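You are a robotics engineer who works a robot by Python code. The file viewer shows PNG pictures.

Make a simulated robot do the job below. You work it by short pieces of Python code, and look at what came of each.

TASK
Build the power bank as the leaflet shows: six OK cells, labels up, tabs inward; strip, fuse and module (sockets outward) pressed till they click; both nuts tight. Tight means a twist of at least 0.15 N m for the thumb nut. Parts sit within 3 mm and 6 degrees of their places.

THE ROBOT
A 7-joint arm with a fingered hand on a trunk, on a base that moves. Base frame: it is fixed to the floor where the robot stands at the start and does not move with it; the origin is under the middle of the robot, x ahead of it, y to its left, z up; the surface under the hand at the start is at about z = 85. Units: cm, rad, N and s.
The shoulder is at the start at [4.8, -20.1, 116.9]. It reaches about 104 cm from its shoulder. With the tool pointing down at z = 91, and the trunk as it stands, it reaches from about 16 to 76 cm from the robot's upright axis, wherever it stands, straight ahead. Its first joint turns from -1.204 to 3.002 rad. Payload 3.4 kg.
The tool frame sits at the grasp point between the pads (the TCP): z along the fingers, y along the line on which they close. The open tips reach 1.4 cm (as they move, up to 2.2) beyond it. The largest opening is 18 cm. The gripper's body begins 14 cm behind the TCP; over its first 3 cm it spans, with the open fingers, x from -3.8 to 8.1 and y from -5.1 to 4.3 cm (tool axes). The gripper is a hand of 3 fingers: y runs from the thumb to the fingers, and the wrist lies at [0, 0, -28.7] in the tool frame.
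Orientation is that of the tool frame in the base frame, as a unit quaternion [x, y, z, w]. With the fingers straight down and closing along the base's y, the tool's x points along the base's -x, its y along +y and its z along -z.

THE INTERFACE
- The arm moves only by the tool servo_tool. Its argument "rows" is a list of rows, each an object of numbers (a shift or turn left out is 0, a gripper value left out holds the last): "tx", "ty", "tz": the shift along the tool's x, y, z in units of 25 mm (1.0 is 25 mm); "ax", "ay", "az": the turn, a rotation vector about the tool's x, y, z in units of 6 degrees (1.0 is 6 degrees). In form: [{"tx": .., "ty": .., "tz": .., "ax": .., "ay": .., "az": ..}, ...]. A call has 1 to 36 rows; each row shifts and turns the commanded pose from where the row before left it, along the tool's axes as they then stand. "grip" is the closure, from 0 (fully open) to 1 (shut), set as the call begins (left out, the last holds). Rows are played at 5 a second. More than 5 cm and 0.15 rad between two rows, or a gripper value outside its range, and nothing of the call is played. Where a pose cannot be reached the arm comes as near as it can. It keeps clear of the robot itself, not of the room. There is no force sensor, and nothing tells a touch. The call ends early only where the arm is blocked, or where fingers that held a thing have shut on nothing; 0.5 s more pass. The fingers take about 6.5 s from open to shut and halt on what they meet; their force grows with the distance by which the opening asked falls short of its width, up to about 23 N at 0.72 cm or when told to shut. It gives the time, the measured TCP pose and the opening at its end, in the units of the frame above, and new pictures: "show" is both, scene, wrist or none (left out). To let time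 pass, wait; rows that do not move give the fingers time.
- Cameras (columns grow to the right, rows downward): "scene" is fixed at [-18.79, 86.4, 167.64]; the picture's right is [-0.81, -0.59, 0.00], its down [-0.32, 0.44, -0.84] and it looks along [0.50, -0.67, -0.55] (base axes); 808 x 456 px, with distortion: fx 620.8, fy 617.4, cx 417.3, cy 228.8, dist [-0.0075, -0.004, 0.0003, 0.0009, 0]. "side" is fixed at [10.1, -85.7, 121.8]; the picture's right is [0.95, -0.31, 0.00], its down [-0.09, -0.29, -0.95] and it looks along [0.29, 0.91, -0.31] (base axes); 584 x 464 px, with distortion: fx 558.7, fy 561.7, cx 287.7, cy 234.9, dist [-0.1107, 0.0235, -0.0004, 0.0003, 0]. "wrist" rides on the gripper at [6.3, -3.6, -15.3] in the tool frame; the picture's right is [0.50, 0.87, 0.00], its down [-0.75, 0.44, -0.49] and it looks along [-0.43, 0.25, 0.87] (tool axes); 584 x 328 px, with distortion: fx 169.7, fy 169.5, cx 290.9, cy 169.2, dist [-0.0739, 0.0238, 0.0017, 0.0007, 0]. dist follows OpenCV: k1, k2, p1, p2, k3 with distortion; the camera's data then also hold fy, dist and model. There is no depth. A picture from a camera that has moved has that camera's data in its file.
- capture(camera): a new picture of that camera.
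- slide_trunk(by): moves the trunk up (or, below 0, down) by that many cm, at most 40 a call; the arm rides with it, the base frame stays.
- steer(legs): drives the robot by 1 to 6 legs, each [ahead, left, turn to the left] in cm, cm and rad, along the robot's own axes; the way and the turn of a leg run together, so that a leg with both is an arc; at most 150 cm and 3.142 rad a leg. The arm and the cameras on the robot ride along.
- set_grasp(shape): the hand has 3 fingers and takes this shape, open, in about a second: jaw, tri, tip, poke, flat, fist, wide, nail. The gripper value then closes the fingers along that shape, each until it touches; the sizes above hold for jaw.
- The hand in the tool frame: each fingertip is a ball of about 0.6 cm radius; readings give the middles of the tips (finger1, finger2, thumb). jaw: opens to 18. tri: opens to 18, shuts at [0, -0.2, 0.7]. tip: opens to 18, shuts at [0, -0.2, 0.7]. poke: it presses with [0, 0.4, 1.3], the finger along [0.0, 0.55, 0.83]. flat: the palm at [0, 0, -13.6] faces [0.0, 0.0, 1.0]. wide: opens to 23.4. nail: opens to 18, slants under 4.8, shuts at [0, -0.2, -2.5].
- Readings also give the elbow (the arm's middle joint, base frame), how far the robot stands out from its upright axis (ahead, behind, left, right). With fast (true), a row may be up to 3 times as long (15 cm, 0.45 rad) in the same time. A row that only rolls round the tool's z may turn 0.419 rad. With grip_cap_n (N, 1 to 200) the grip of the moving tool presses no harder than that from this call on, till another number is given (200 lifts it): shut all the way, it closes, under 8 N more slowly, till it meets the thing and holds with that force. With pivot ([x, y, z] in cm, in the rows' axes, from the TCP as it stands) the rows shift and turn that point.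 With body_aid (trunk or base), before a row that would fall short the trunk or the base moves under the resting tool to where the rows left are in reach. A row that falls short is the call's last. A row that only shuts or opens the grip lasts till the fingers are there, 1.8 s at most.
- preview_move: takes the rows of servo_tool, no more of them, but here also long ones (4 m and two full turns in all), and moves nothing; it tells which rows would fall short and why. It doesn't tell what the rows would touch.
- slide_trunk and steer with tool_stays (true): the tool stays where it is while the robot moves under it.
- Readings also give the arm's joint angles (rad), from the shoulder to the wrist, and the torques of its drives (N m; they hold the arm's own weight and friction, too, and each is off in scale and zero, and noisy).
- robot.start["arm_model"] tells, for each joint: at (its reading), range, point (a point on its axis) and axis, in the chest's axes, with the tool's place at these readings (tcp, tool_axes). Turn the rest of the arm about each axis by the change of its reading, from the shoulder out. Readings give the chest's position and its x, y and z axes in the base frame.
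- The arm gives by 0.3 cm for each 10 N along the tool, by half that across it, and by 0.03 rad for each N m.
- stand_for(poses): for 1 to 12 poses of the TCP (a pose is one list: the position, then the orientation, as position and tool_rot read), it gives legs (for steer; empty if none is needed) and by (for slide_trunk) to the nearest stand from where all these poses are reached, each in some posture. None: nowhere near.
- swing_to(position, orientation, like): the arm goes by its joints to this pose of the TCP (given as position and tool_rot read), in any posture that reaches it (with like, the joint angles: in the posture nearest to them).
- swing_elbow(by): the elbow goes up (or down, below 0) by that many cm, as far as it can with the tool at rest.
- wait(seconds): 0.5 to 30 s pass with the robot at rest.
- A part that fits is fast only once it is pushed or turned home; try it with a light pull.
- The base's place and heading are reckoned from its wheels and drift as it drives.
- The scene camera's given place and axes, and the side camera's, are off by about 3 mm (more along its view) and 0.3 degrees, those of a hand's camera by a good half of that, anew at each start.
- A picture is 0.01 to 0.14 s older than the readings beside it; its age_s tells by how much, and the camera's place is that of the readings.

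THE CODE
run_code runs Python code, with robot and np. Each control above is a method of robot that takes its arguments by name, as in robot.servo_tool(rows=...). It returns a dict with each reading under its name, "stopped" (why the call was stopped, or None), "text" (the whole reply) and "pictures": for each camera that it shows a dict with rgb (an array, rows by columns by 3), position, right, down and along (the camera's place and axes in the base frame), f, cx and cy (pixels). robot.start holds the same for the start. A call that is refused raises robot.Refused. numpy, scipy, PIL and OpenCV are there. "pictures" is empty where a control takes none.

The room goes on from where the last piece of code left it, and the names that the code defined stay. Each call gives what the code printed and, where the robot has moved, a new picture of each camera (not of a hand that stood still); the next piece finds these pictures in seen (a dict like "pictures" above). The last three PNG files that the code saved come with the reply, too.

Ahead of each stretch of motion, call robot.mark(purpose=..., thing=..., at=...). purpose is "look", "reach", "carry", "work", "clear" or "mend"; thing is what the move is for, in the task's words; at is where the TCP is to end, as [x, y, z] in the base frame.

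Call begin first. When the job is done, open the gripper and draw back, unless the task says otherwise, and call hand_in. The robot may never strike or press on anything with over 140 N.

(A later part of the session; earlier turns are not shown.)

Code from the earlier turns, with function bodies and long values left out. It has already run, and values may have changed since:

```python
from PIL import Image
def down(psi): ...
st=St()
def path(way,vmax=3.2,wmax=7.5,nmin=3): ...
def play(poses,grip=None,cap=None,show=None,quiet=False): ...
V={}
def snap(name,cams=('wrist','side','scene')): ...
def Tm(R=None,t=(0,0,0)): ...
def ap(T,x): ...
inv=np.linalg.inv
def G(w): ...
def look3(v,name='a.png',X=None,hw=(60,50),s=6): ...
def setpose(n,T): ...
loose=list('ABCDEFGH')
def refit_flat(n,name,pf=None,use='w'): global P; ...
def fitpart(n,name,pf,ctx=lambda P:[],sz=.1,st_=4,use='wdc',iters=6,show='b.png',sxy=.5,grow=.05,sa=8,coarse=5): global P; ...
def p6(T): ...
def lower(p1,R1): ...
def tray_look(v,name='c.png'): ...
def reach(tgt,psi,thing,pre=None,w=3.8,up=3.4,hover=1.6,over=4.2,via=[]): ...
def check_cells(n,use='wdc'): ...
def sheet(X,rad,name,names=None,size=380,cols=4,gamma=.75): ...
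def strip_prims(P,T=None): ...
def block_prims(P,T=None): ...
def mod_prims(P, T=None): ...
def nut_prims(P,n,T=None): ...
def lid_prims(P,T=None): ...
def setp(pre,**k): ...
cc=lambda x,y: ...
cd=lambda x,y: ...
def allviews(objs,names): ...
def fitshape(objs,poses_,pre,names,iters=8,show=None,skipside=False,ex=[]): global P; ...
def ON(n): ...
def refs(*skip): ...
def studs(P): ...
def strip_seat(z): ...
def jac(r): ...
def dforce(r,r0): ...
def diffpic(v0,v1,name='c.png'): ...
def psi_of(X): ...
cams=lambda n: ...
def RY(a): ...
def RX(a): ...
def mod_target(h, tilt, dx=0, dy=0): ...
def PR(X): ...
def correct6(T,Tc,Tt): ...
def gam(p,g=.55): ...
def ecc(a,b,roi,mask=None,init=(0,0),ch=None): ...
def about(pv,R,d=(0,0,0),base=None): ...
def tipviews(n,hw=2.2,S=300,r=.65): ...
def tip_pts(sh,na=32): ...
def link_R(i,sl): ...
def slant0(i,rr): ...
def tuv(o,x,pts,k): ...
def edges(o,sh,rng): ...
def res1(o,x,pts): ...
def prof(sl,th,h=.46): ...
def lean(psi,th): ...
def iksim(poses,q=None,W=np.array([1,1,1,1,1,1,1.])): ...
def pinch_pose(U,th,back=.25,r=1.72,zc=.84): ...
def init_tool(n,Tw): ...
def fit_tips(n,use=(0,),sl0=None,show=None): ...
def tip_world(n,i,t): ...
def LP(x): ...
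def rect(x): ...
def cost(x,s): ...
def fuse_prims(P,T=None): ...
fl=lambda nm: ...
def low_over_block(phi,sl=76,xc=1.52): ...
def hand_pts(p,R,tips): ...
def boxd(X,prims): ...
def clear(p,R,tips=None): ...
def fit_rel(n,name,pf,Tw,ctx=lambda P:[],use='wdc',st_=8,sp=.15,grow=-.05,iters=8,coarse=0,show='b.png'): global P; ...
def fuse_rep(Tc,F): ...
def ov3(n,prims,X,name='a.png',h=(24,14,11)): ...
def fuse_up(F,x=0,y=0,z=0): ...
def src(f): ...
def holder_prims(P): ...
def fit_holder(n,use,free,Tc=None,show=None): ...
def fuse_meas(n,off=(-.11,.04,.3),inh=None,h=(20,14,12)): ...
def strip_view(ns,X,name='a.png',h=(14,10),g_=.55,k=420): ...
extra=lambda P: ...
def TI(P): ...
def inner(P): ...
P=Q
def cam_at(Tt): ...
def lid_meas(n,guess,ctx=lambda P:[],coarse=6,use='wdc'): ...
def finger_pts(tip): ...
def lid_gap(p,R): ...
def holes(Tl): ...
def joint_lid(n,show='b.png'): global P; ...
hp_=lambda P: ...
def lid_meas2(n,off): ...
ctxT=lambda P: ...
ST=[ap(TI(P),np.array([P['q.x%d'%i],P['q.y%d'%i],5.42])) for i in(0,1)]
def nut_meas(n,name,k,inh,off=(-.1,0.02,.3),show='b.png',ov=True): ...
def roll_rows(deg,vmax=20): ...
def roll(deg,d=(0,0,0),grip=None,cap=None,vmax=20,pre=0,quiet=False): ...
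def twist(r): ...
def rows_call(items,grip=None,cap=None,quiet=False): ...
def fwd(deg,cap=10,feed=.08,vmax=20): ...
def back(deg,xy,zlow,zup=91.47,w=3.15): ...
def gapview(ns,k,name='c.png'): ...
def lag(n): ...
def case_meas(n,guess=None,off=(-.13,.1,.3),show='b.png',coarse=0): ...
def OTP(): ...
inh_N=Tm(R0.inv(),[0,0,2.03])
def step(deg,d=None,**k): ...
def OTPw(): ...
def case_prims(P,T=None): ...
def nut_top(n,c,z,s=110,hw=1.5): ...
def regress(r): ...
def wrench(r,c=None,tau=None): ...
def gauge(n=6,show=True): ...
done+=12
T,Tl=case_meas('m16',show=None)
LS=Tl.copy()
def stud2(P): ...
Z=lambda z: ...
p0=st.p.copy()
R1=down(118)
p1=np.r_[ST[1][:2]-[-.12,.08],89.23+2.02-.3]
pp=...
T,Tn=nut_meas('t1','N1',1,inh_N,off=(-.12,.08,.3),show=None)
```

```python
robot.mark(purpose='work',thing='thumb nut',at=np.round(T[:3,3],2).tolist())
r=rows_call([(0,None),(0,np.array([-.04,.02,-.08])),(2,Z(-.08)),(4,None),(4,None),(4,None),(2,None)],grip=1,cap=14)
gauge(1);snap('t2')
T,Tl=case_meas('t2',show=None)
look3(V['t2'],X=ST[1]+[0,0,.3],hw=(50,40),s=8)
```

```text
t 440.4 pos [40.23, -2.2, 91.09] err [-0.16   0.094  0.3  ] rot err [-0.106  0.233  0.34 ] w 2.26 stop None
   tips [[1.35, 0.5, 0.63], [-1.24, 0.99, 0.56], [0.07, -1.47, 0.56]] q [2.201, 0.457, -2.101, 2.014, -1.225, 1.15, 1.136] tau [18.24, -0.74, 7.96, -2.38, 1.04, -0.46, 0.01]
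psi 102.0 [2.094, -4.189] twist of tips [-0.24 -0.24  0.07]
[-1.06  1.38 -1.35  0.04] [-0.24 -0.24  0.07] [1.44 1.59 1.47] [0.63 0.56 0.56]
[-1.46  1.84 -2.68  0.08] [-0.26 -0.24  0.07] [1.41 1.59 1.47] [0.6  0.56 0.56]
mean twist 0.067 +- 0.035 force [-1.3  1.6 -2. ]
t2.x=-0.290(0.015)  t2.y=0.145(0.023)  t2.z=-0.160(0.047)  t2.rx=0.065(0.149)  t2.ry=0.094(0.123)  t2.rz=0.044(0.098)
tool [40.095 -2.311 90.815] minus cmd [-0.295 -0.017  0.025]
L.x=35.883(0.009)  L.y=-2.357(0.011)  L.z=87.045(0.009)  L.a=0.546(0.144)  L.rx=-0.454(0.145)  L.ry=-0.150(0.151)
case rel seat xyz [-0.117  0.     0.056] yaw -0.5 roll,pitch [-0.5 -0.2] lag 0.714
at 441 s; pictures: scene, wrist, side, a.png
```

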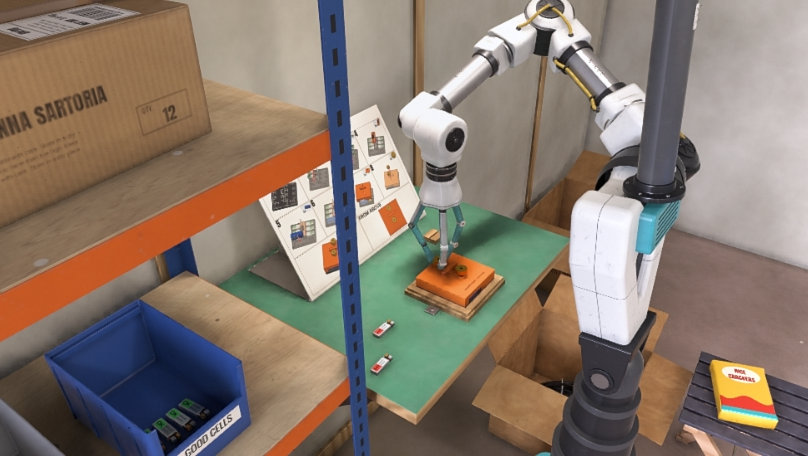

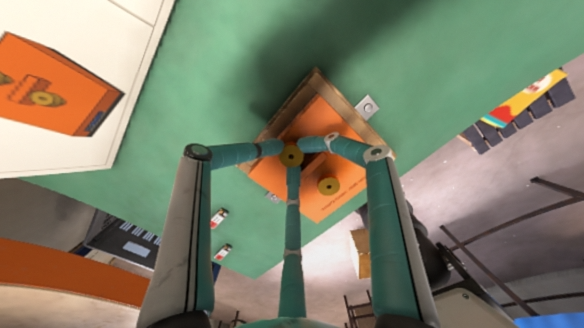

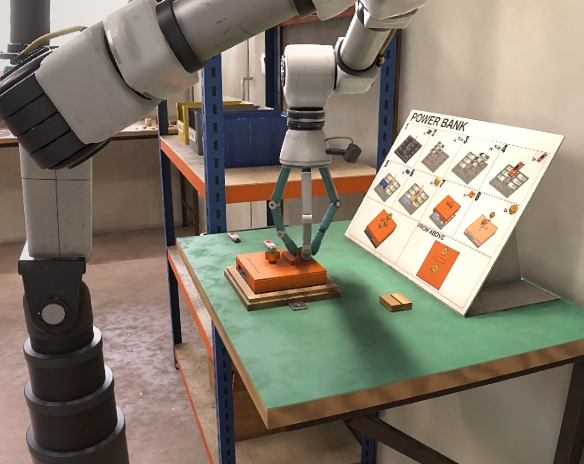

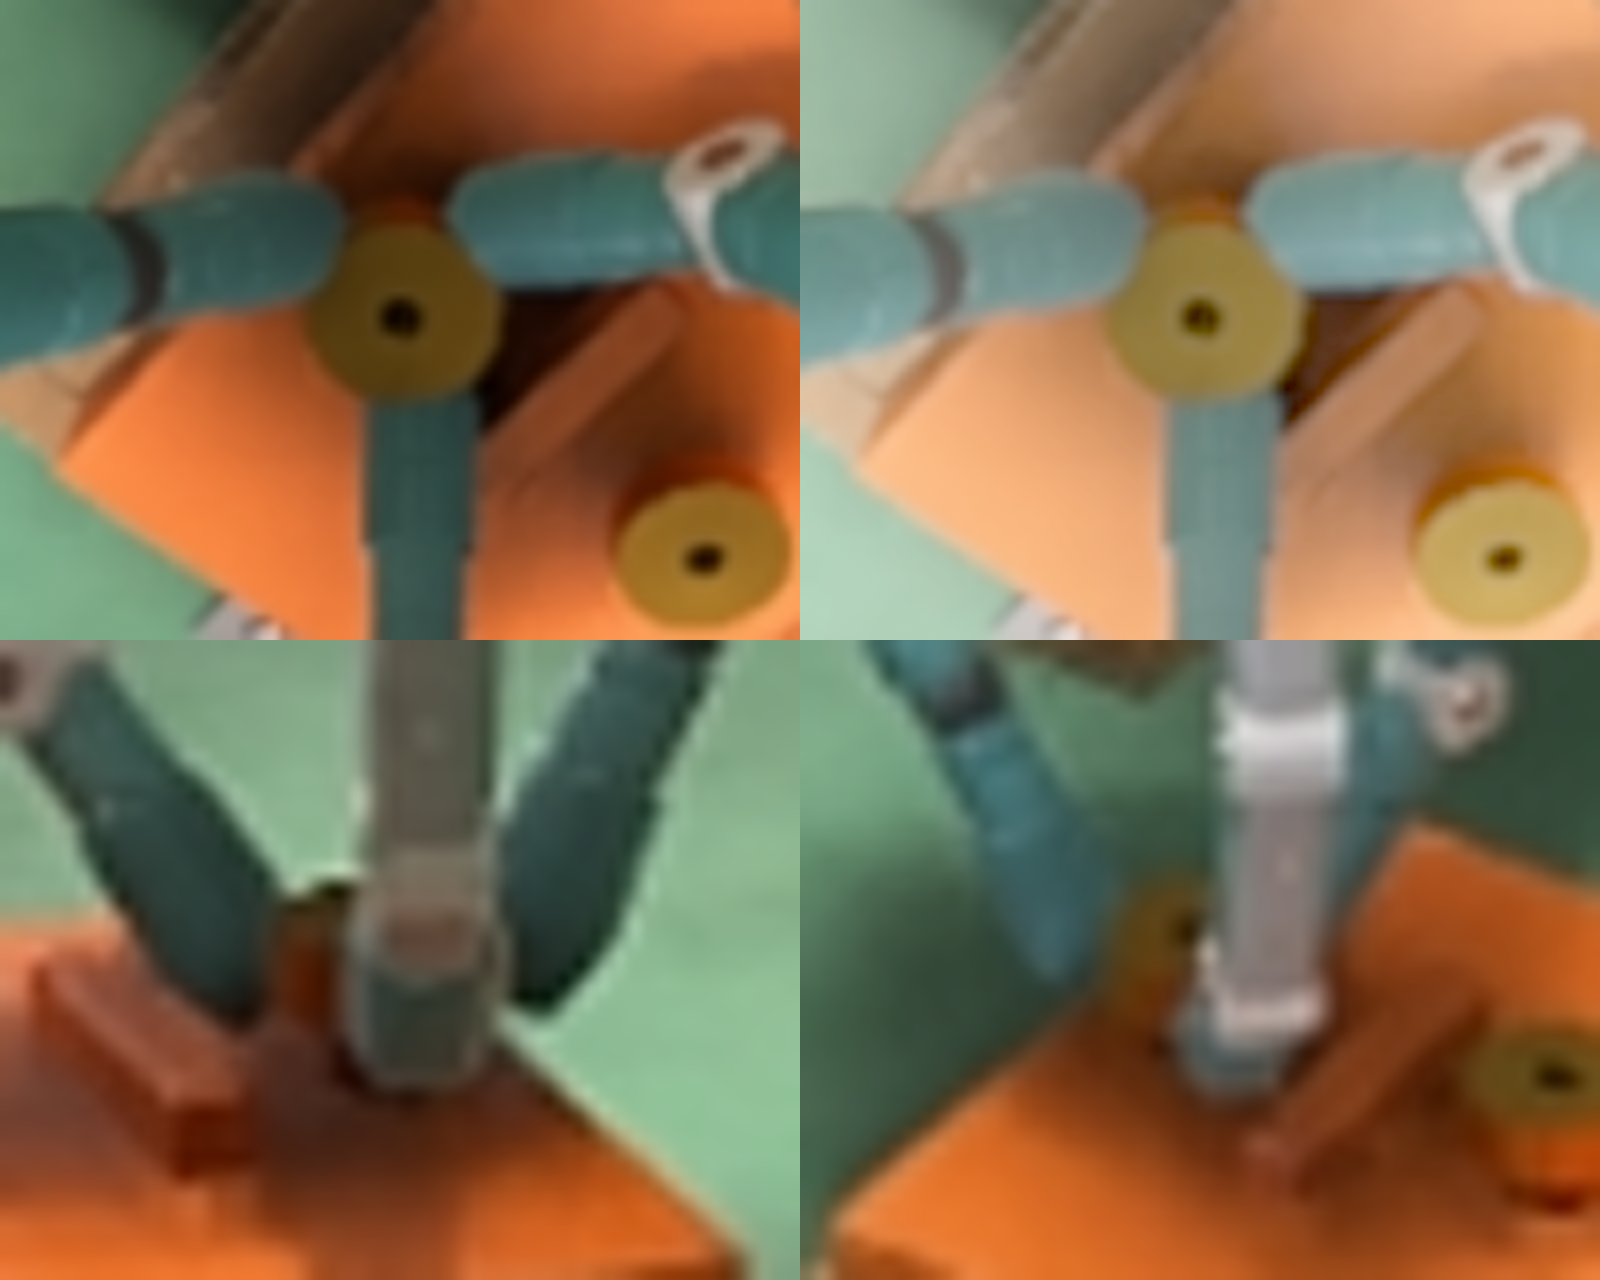

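```python
for i in range(3):
    r=rows_call([(2,None),(4,None),(4,None),(2,None)]);w=wrench(r);tw=twist(r);print(w.round(2))
    if w[3]>.25 or np.abs(tw).max()>.5 or np.hypot(*w[:2])>4 or r['stopped']: break
snap('t3')
T,Tl=case_meas('t3',off=(-.15,.05,.33),show=None)
look3(V['t3'],X=ST[1]+[0,0,.3],hw=(50,40),s=8)
```

```text
t 442.3 pos [40.33, -2.39, 91.12] err [-0.06  -0.096  0.33 ] rot err [-0.162 -0.     0.567] w 2.26 stop None
   tips [[1.26, 0.34, 0.58], [-1.28, 1.06, 0.54], [0.07, -1.47, 0.56]] q [2.22, 0.45, -2.119, 2.018, -1.215, 1.133, 1.339] tau [17.71, -1.38, 9.27, -2.34, 1.71, -0.92, 0.22]
psi 90.0 [1.92, -4.363] twist of tips [-0.34 -0.28  0.07]
[-2.47  3.46 -0.12  0.25]
t3.x=-0.091(0.020)  t3.y=0.261(0.018)  t3.z=0.048(0.034)  t3.rx=0.027(0.087)  t3.ry=0.068(0.126)  t3.rz=-0.068(0.061)
tool [40.32  -2.295 91.154] minus cmd [-0.07  -0.001  0.364]
L.x=35.929(0.010)  L.y=-2.179(0.009)  L.z=87.049(0.009)  L.a=0.871(0.132)  L.rx=-0.079(0.147)  L.ry=-0.258(0.173)
case rel seat xyz [-0.068  0.178  0.061] yaw -0.2 roll,pitch [-0.1 -0.3] lag 0.697
at 442 s; pictures: scene, wrist, side, a.png
```

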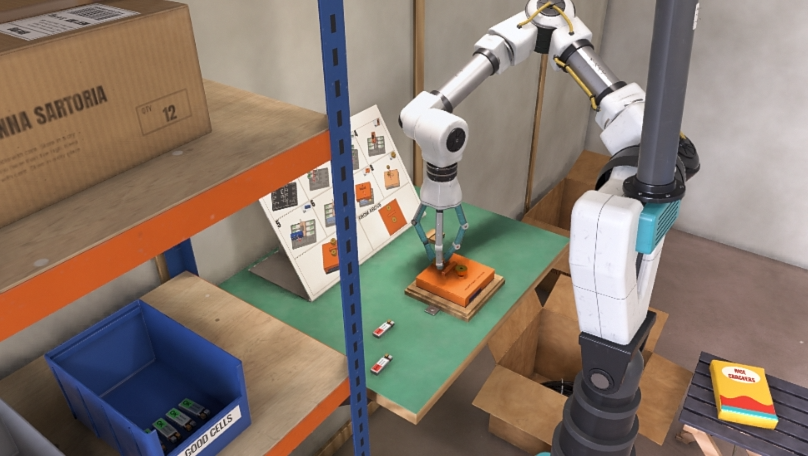

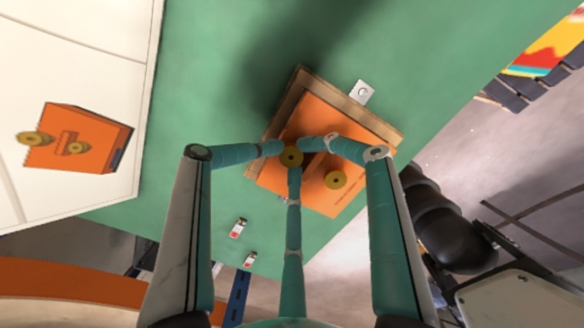

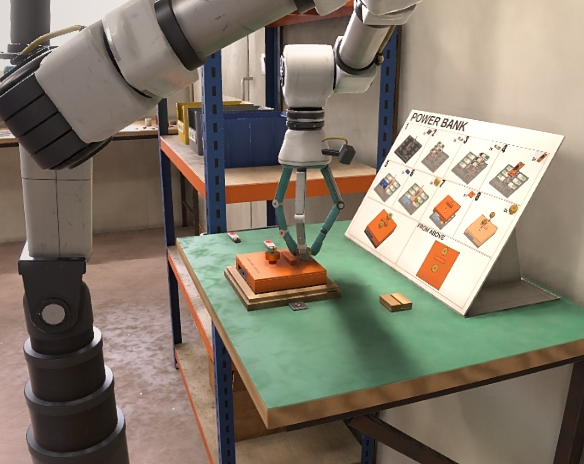

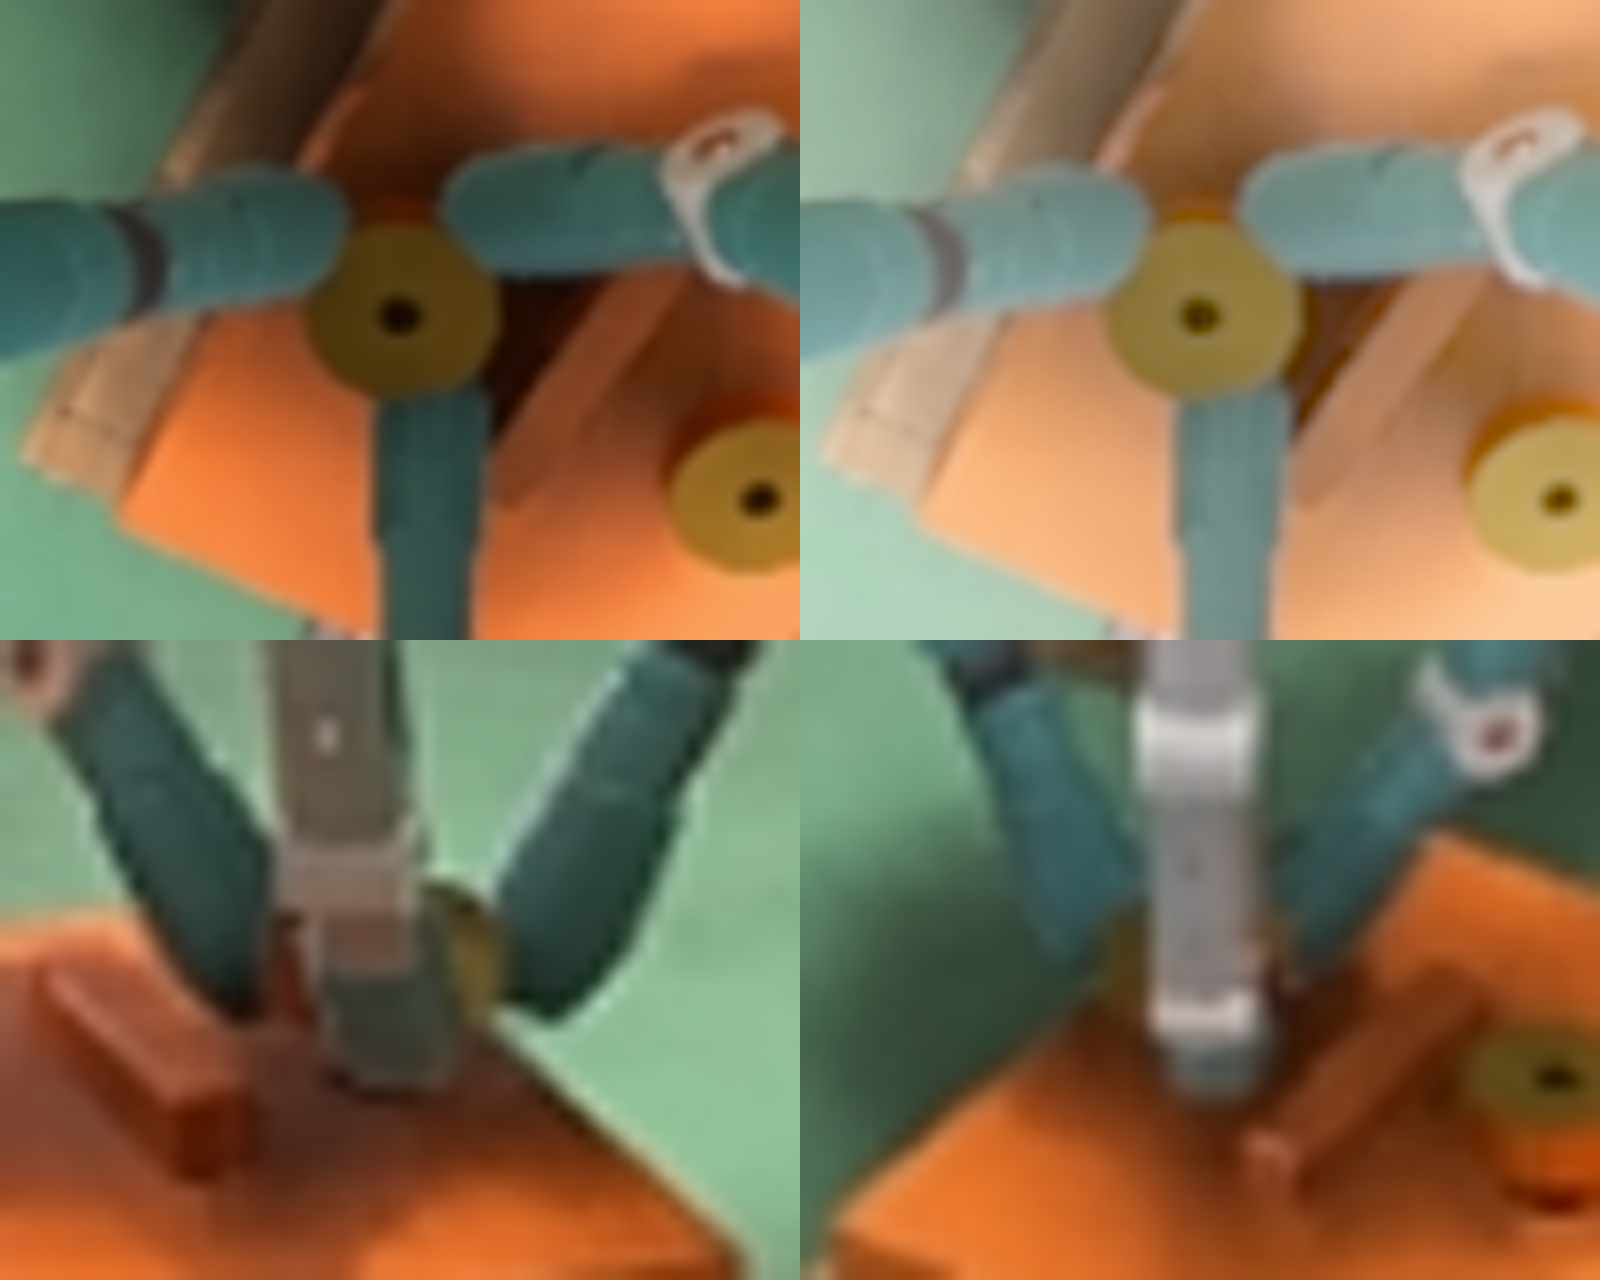

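```python
r=rows_call([(1.5,np.array([.02,-.03,-.07])),(3.5,np.array([.01,-.02,-.05])),(2,None)]);gauge(1);snap('t4')
T,Tl=case_meas('t4',off=(-.08,.0,.42),show=None)
look3(V['t4'],X=ST[1]+[0,0,.3],hw=(50,40),s=8)
```

```text
t 443.5 pos [40.3, -2.43, 91.08] err [-0.12  -0.086  0.41 ] rot err [-0.066  0.248  0.838] w 2.26 stop None
   tips [[1.3, 0.24, 0.64], [-1.16, 1.05, 0.67], [0.07, -1.47, 0.56]] q [2.225, 0.447, -2.131, 2.014, -1.204, 1.126, 1.447] tau [16.93, -0.81, 7.61, -2.64, 1.35, -0.81, 0.37]
psi 83.0 [1.745, -4.538] twist of tips [-0.44 -0.33  0.07]
[-1.5   2.77 -3.48  0.41] [-0.44 -0.33  0.07] [1.32 1.56 1.47] [0.64 0.67 0.56]
[-1.28  2.82 -2.41  0.29] [-0.44 -0.33  0.07] [1.32 1.56 1.47] [0.64 0.67 0.56]
mean twist 0.347 +- 0.035 force [-1.4  2.8 -2.9]
t4.x=-0.010(0.018)  t4.y=0.050(0.015)  t4.z=0.077(0.028)  t4.rx=-0.078(0.081)  t4.ry=0.005(0.115)  t4.rz=-0.108(0.054)
tool [40.389 -2.371 91.136] minus cmd [-0.031 -0.028  0.466]
L.x=35.974(0.010)  L.y=-2.187(0.008)  L.z=87.009(0.009)  L.a=0.809(0.130)  L.rx=-0.171(0.147)  L.ry=-0.009(0.166)
case rel seat xyz [-0.023  0.169  0.021] yaw -0.3 roll,pitch [-0.2 -0. ] lag 0.827
at 444 s; pictures: scene, wrist, side, a.png
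```

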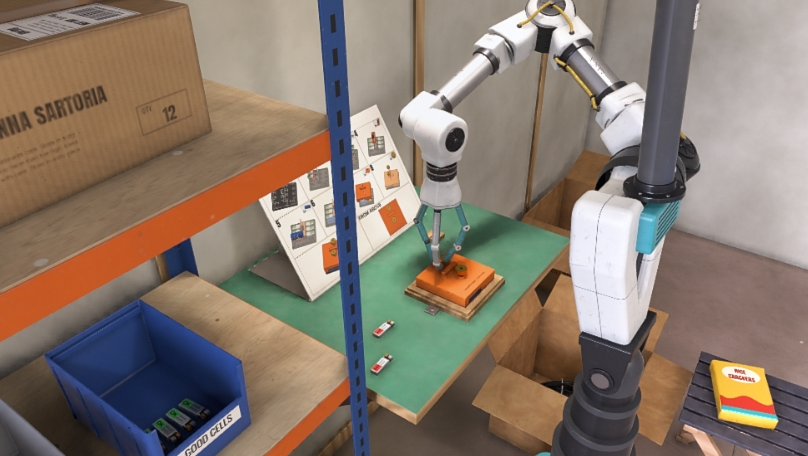

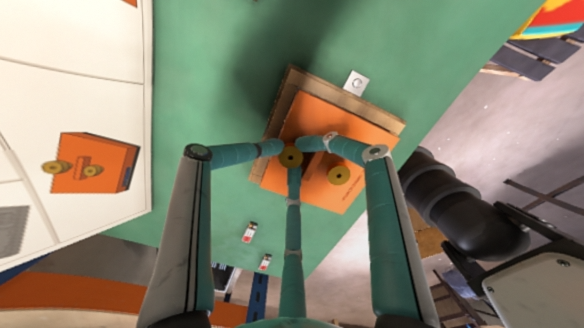

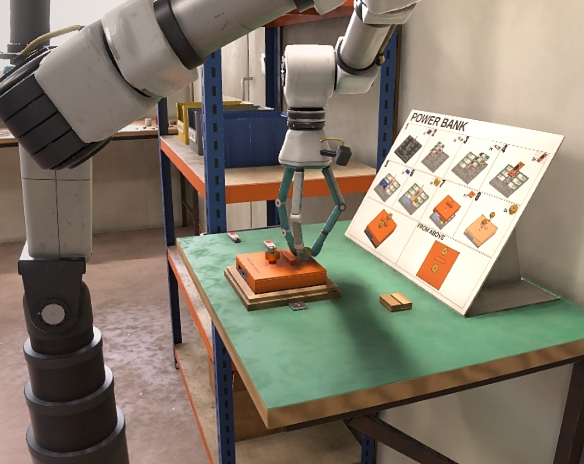

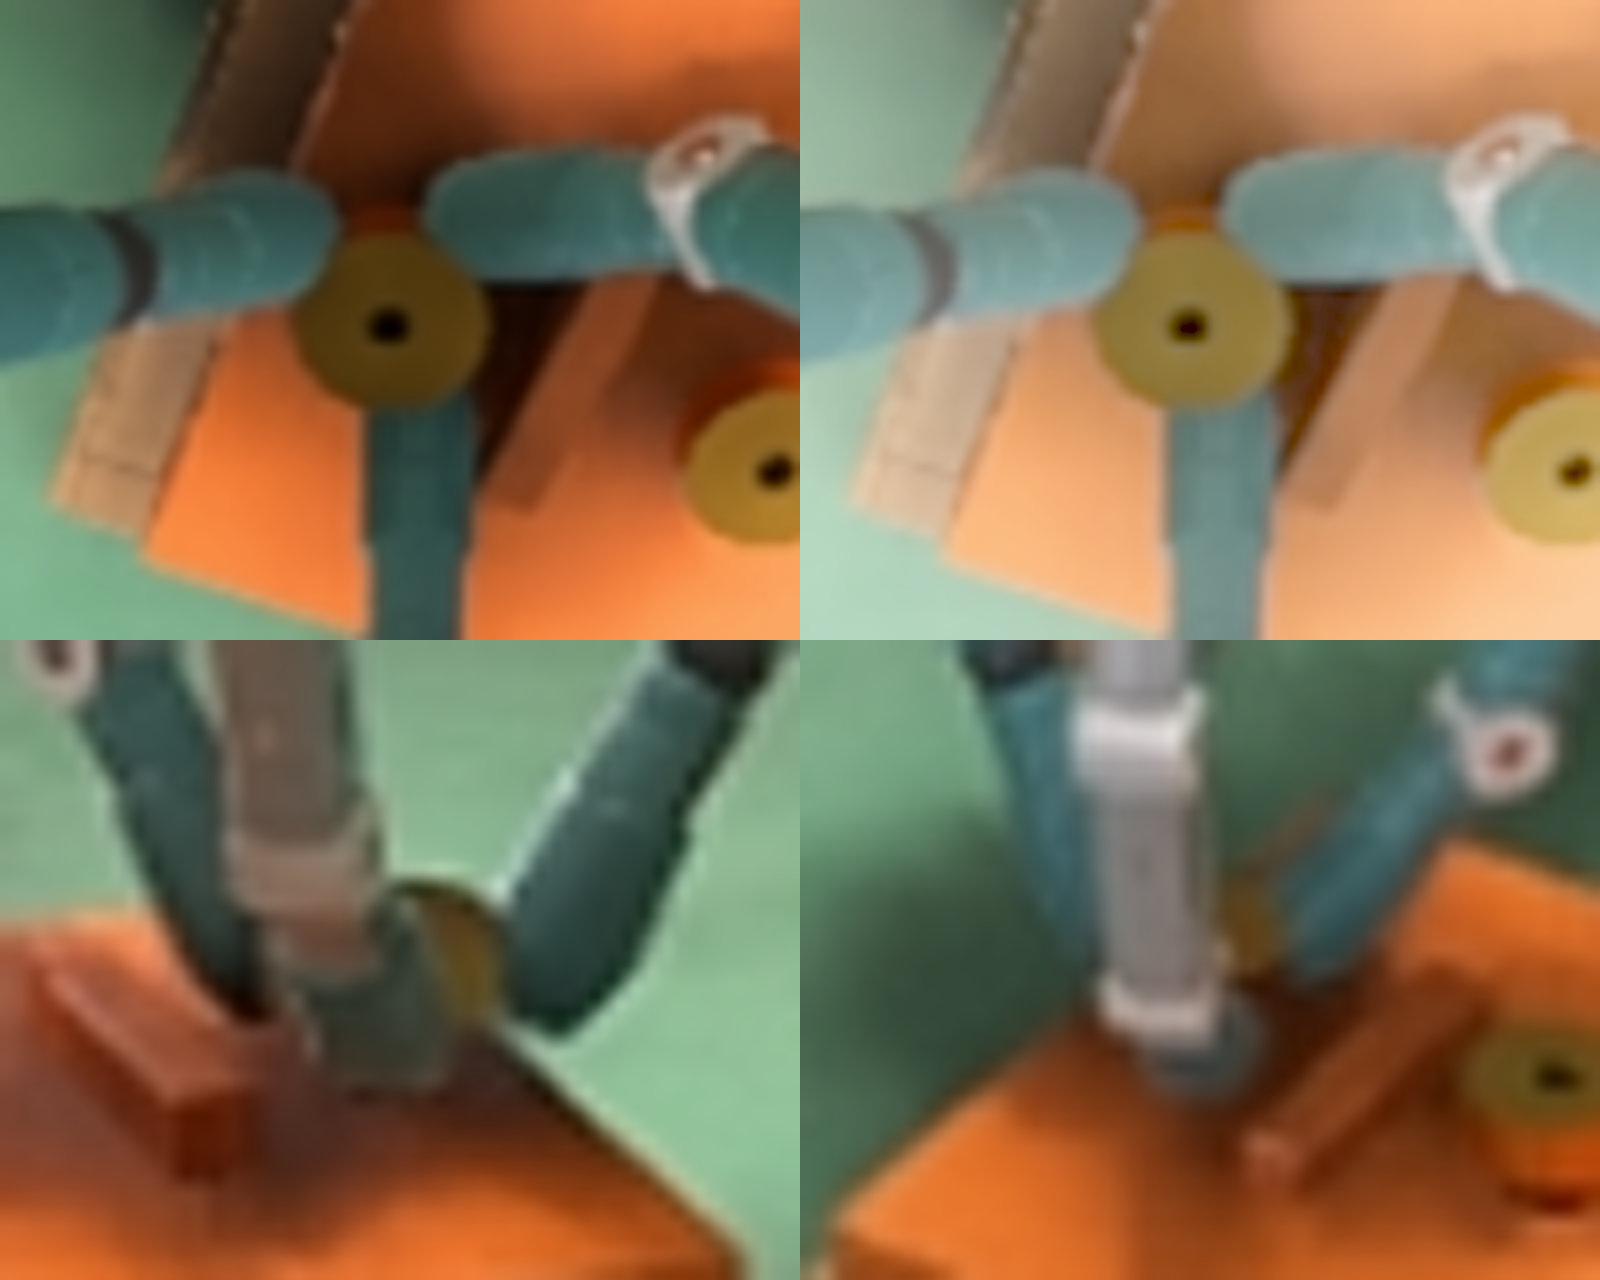

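```python
pe=np.array([39.0,-7.0,104.0])
robot.mark(purpose='clear',thing='thumb nut',at=pe.tolist())
rows_call([(-1,Z(.08)),(-1,Z(.08)),(0,Z(.15)),(0,Z(.25))],grip=G(3.3),cap=15)
assert st.last['grip_width']>2.7
p0=st.p.copy()
pp=path([(p0+[0,0,4.0],st.R),(pe,st.R)],vmax=1.5)
play(pp[:3],quiet=True);play(pp[3:],grip=G(8));snap('z')
T,Tl=case_meas('z',show=None);LS=Tl.copy();LIDP=lid_prims(P,LS)
for nm,x in(('N1',4.407),('N2',-1.19)):
    setpose(nm,LS@Tm(None,[x,0,2.15]));Tn=fitpart('z',nm,lambda P:nut_prims(P,nm),ctx=ctxT,coarse=0,sz=.3,show=None);print(nm,'on lid',p6(inv(LS)@Tn))
tray_look(V['z'])
s0=robot.start['pictures'];print(s0.keys())
o=[]
for c in('scene','side'):
    if c in s0:
        a_,b_=s0[c]['rgb'],V['z'][c]['rgb'];o.append(np.pad(np.hstack([a_,b_]),((0,0),(0,1616-2*a_.shape[1]),(0,0))))
Image.fromarray(np.vstack(o)).save('a.png')
print([(c,round(P[c+'.x'],2),round(P[c+'.y'],2),round(P[c+'.a'],1)) for c in loose])
for c in loose: refit_flat('z',c,use='wdc')
```

```text
t 445.5 pos [40.31, -2.3, 91.62] err [-0.11   0.044  0.39 ] rot err [-0.007 -0.162  0.056] w 3.16 stop None
   tips [[1.98, 1.07, 0.64], [-1.9, 1.16, 0.74], [0.02, -2.17, 0.63]] q [2.232, 0.454, -2.122, 2.021, -1.206, 1.131, 1.428] tau [18.32, -0.2, 8.35, -3.31, 0.72, -0.14, -0.08]
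psi 85.0 [1.92, -4.538] twist of tips [-0.06 -0.05  0.02]
t 448.9 pos [38.86, -7.02, 104.26] err [-0.14 -0.02  0.26] rot err [ 0.077 -0.084  0.218] w 7.93 stop None
   tips [[3.96, 2.27, 0.69], [-4.03, 2.23, 0.65], [0.06, -4.65, 0.72]] q [2.442, 0.635, -2.03, 2.033, -1.007, 1.368, 1.279] tau [16.31, -1.62, 7.77, -4.36, 0.9, -0.02, -0.09]
z.x=-0.132(0.022)  z.y=0.040(0.024)  z.z=0.078(0.026)  z.rx=-0.002(0.057)  z.ry=0.055(0.063)  z.rz=0.018(0.029)
tool [ 38.874  -6.99  104.364] minus cmd [-0.126  0.01   0.364]
L.x=35.923(0.009)  L.y=-2.282(0.009)  L.z=87.067(0.007)  L.a=0.794(0.120)  L.rx=-0.115(0.120)  L.ry=-0.268(0.125)
case rel seat xyz [-0.075  0.075  0.079] yaw -0.3 roll,pitch [-0.1 -0.3] lag 0.290
N1.x=40.335(0.029)  N1.y=-2.229(0.037)  N1.z=89.247(0.022)  N1.a=0.256(5.142)  N1.rx=0.626(1.133)  N1.ry=-1.315(1.117)
N1 on lid xyz [ 4.423 -0.012  2.159] yaw -0.5 roll,pitch [ 0.7 -1. ]
N2.x=34.687(0.031)  N2.y=-2.299(0.040)  N2.z=89.247(0.021)  N2.a=-0.927(5.489)  N2.rx=1.434(1.343)  N2.ry=-0.388(1.285)
N2 on lid xyz [-1.226 -0.004  2.186] yaw -1.7 roll,pitch [ 1.5 -0.1]
dict_keys(['scene', 'wrist', 'side'])
[('G', np.float64(39.98), np.float64(17.01), np.float64(269.9)), ('H', np.float64(34.33), np.float64(24.74), np.float64(273.5))]
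G.x=39.993(0.011)  G.y=17.011(0.014)  G.a=269.916(0.325)
H.x=34.318(0.012)  H.y=24.709(0.013)  H.a=273.965(0.439)
at 449 s; pictures: scene, wrist, side, c.png, a.png, b.png
```

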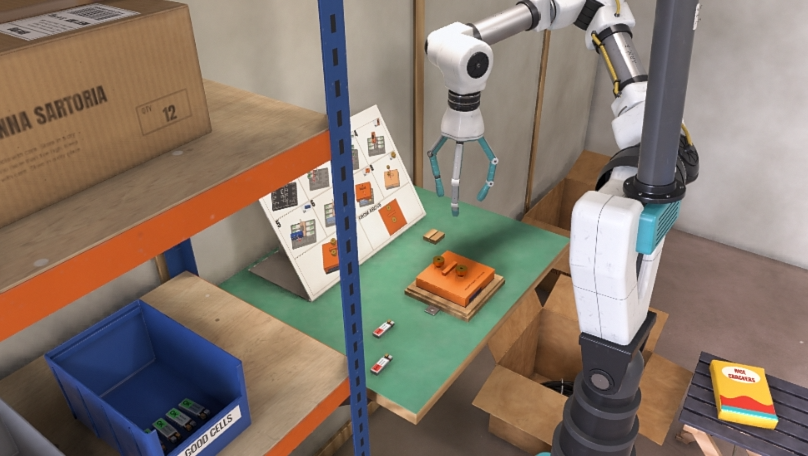

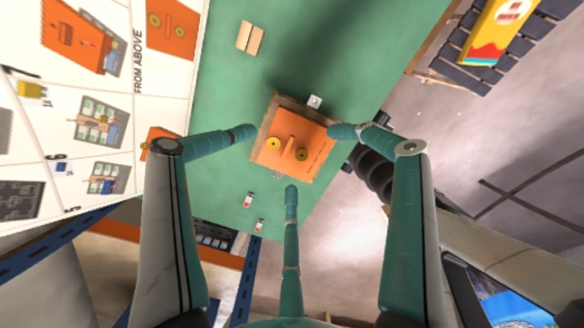

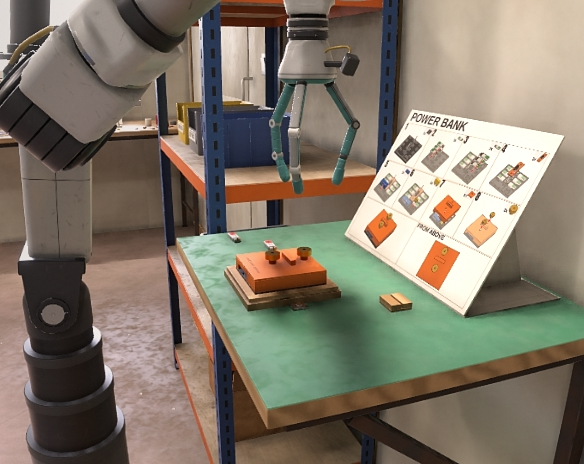

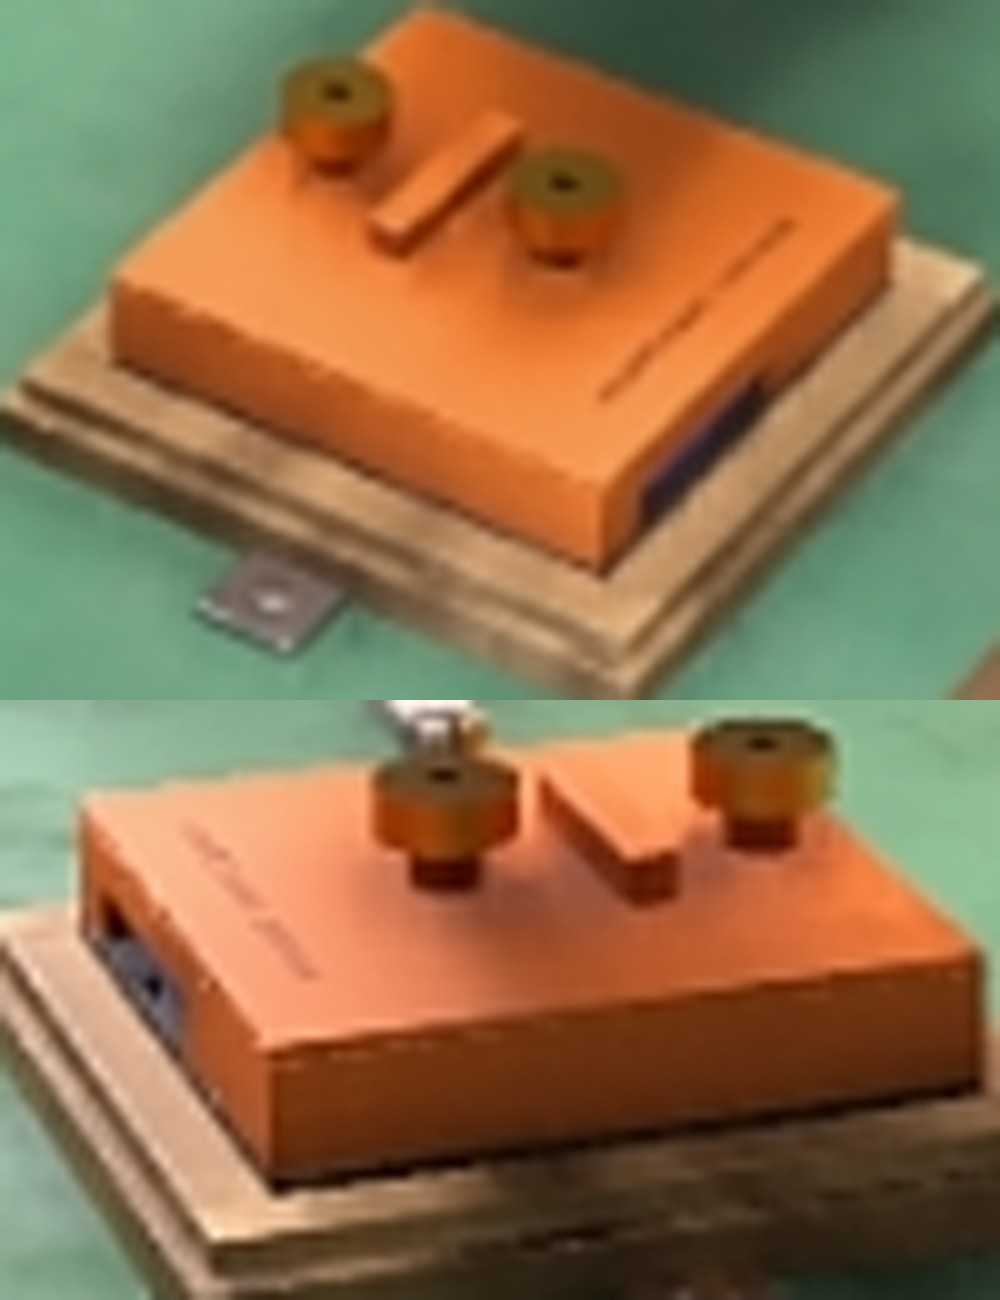

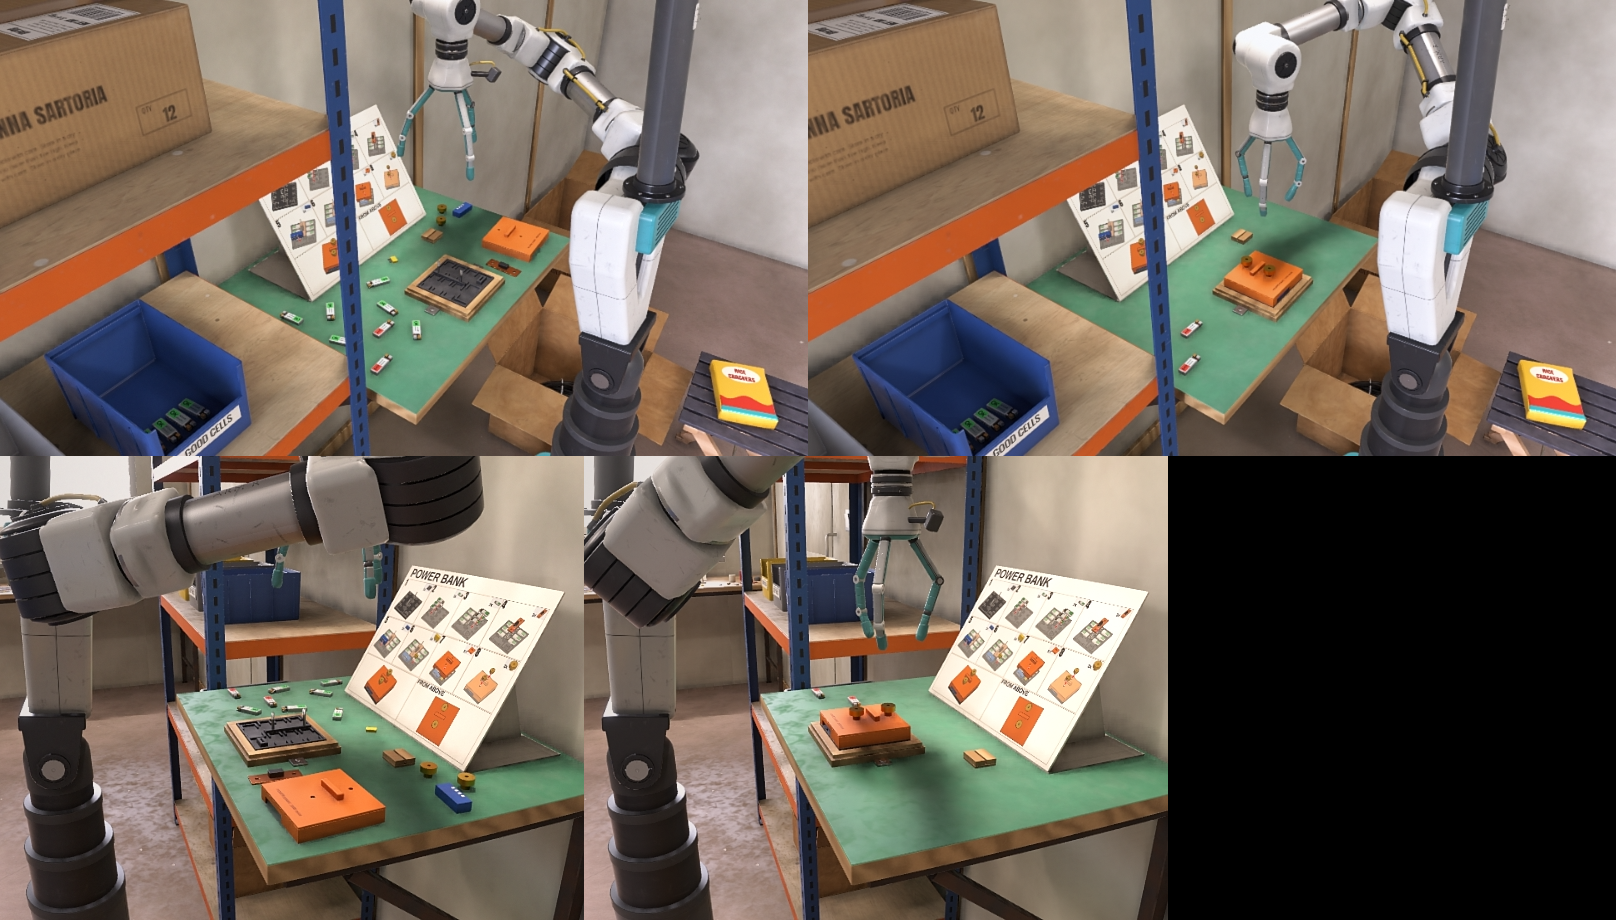

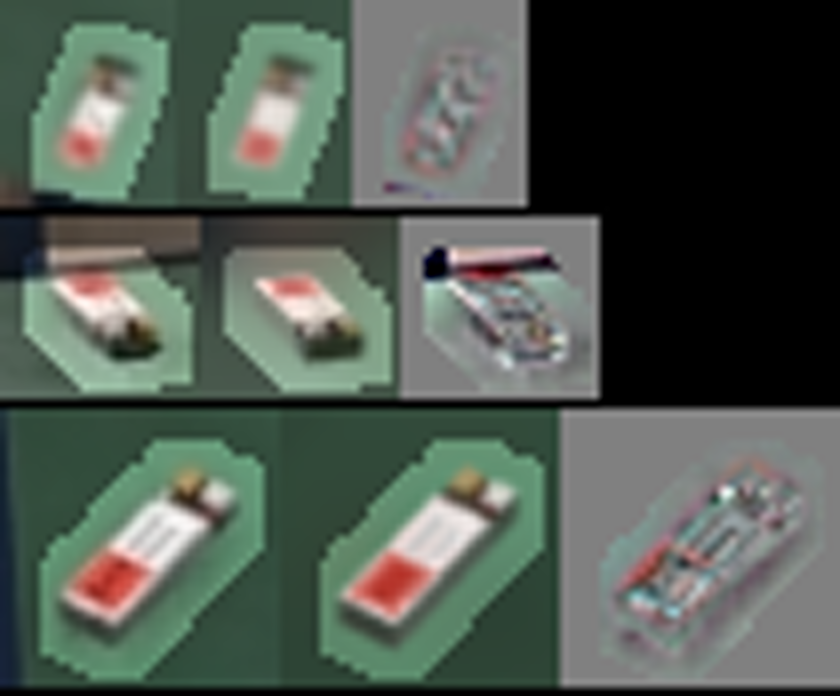

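Request:
hand_in()

```text
Handed in.
```

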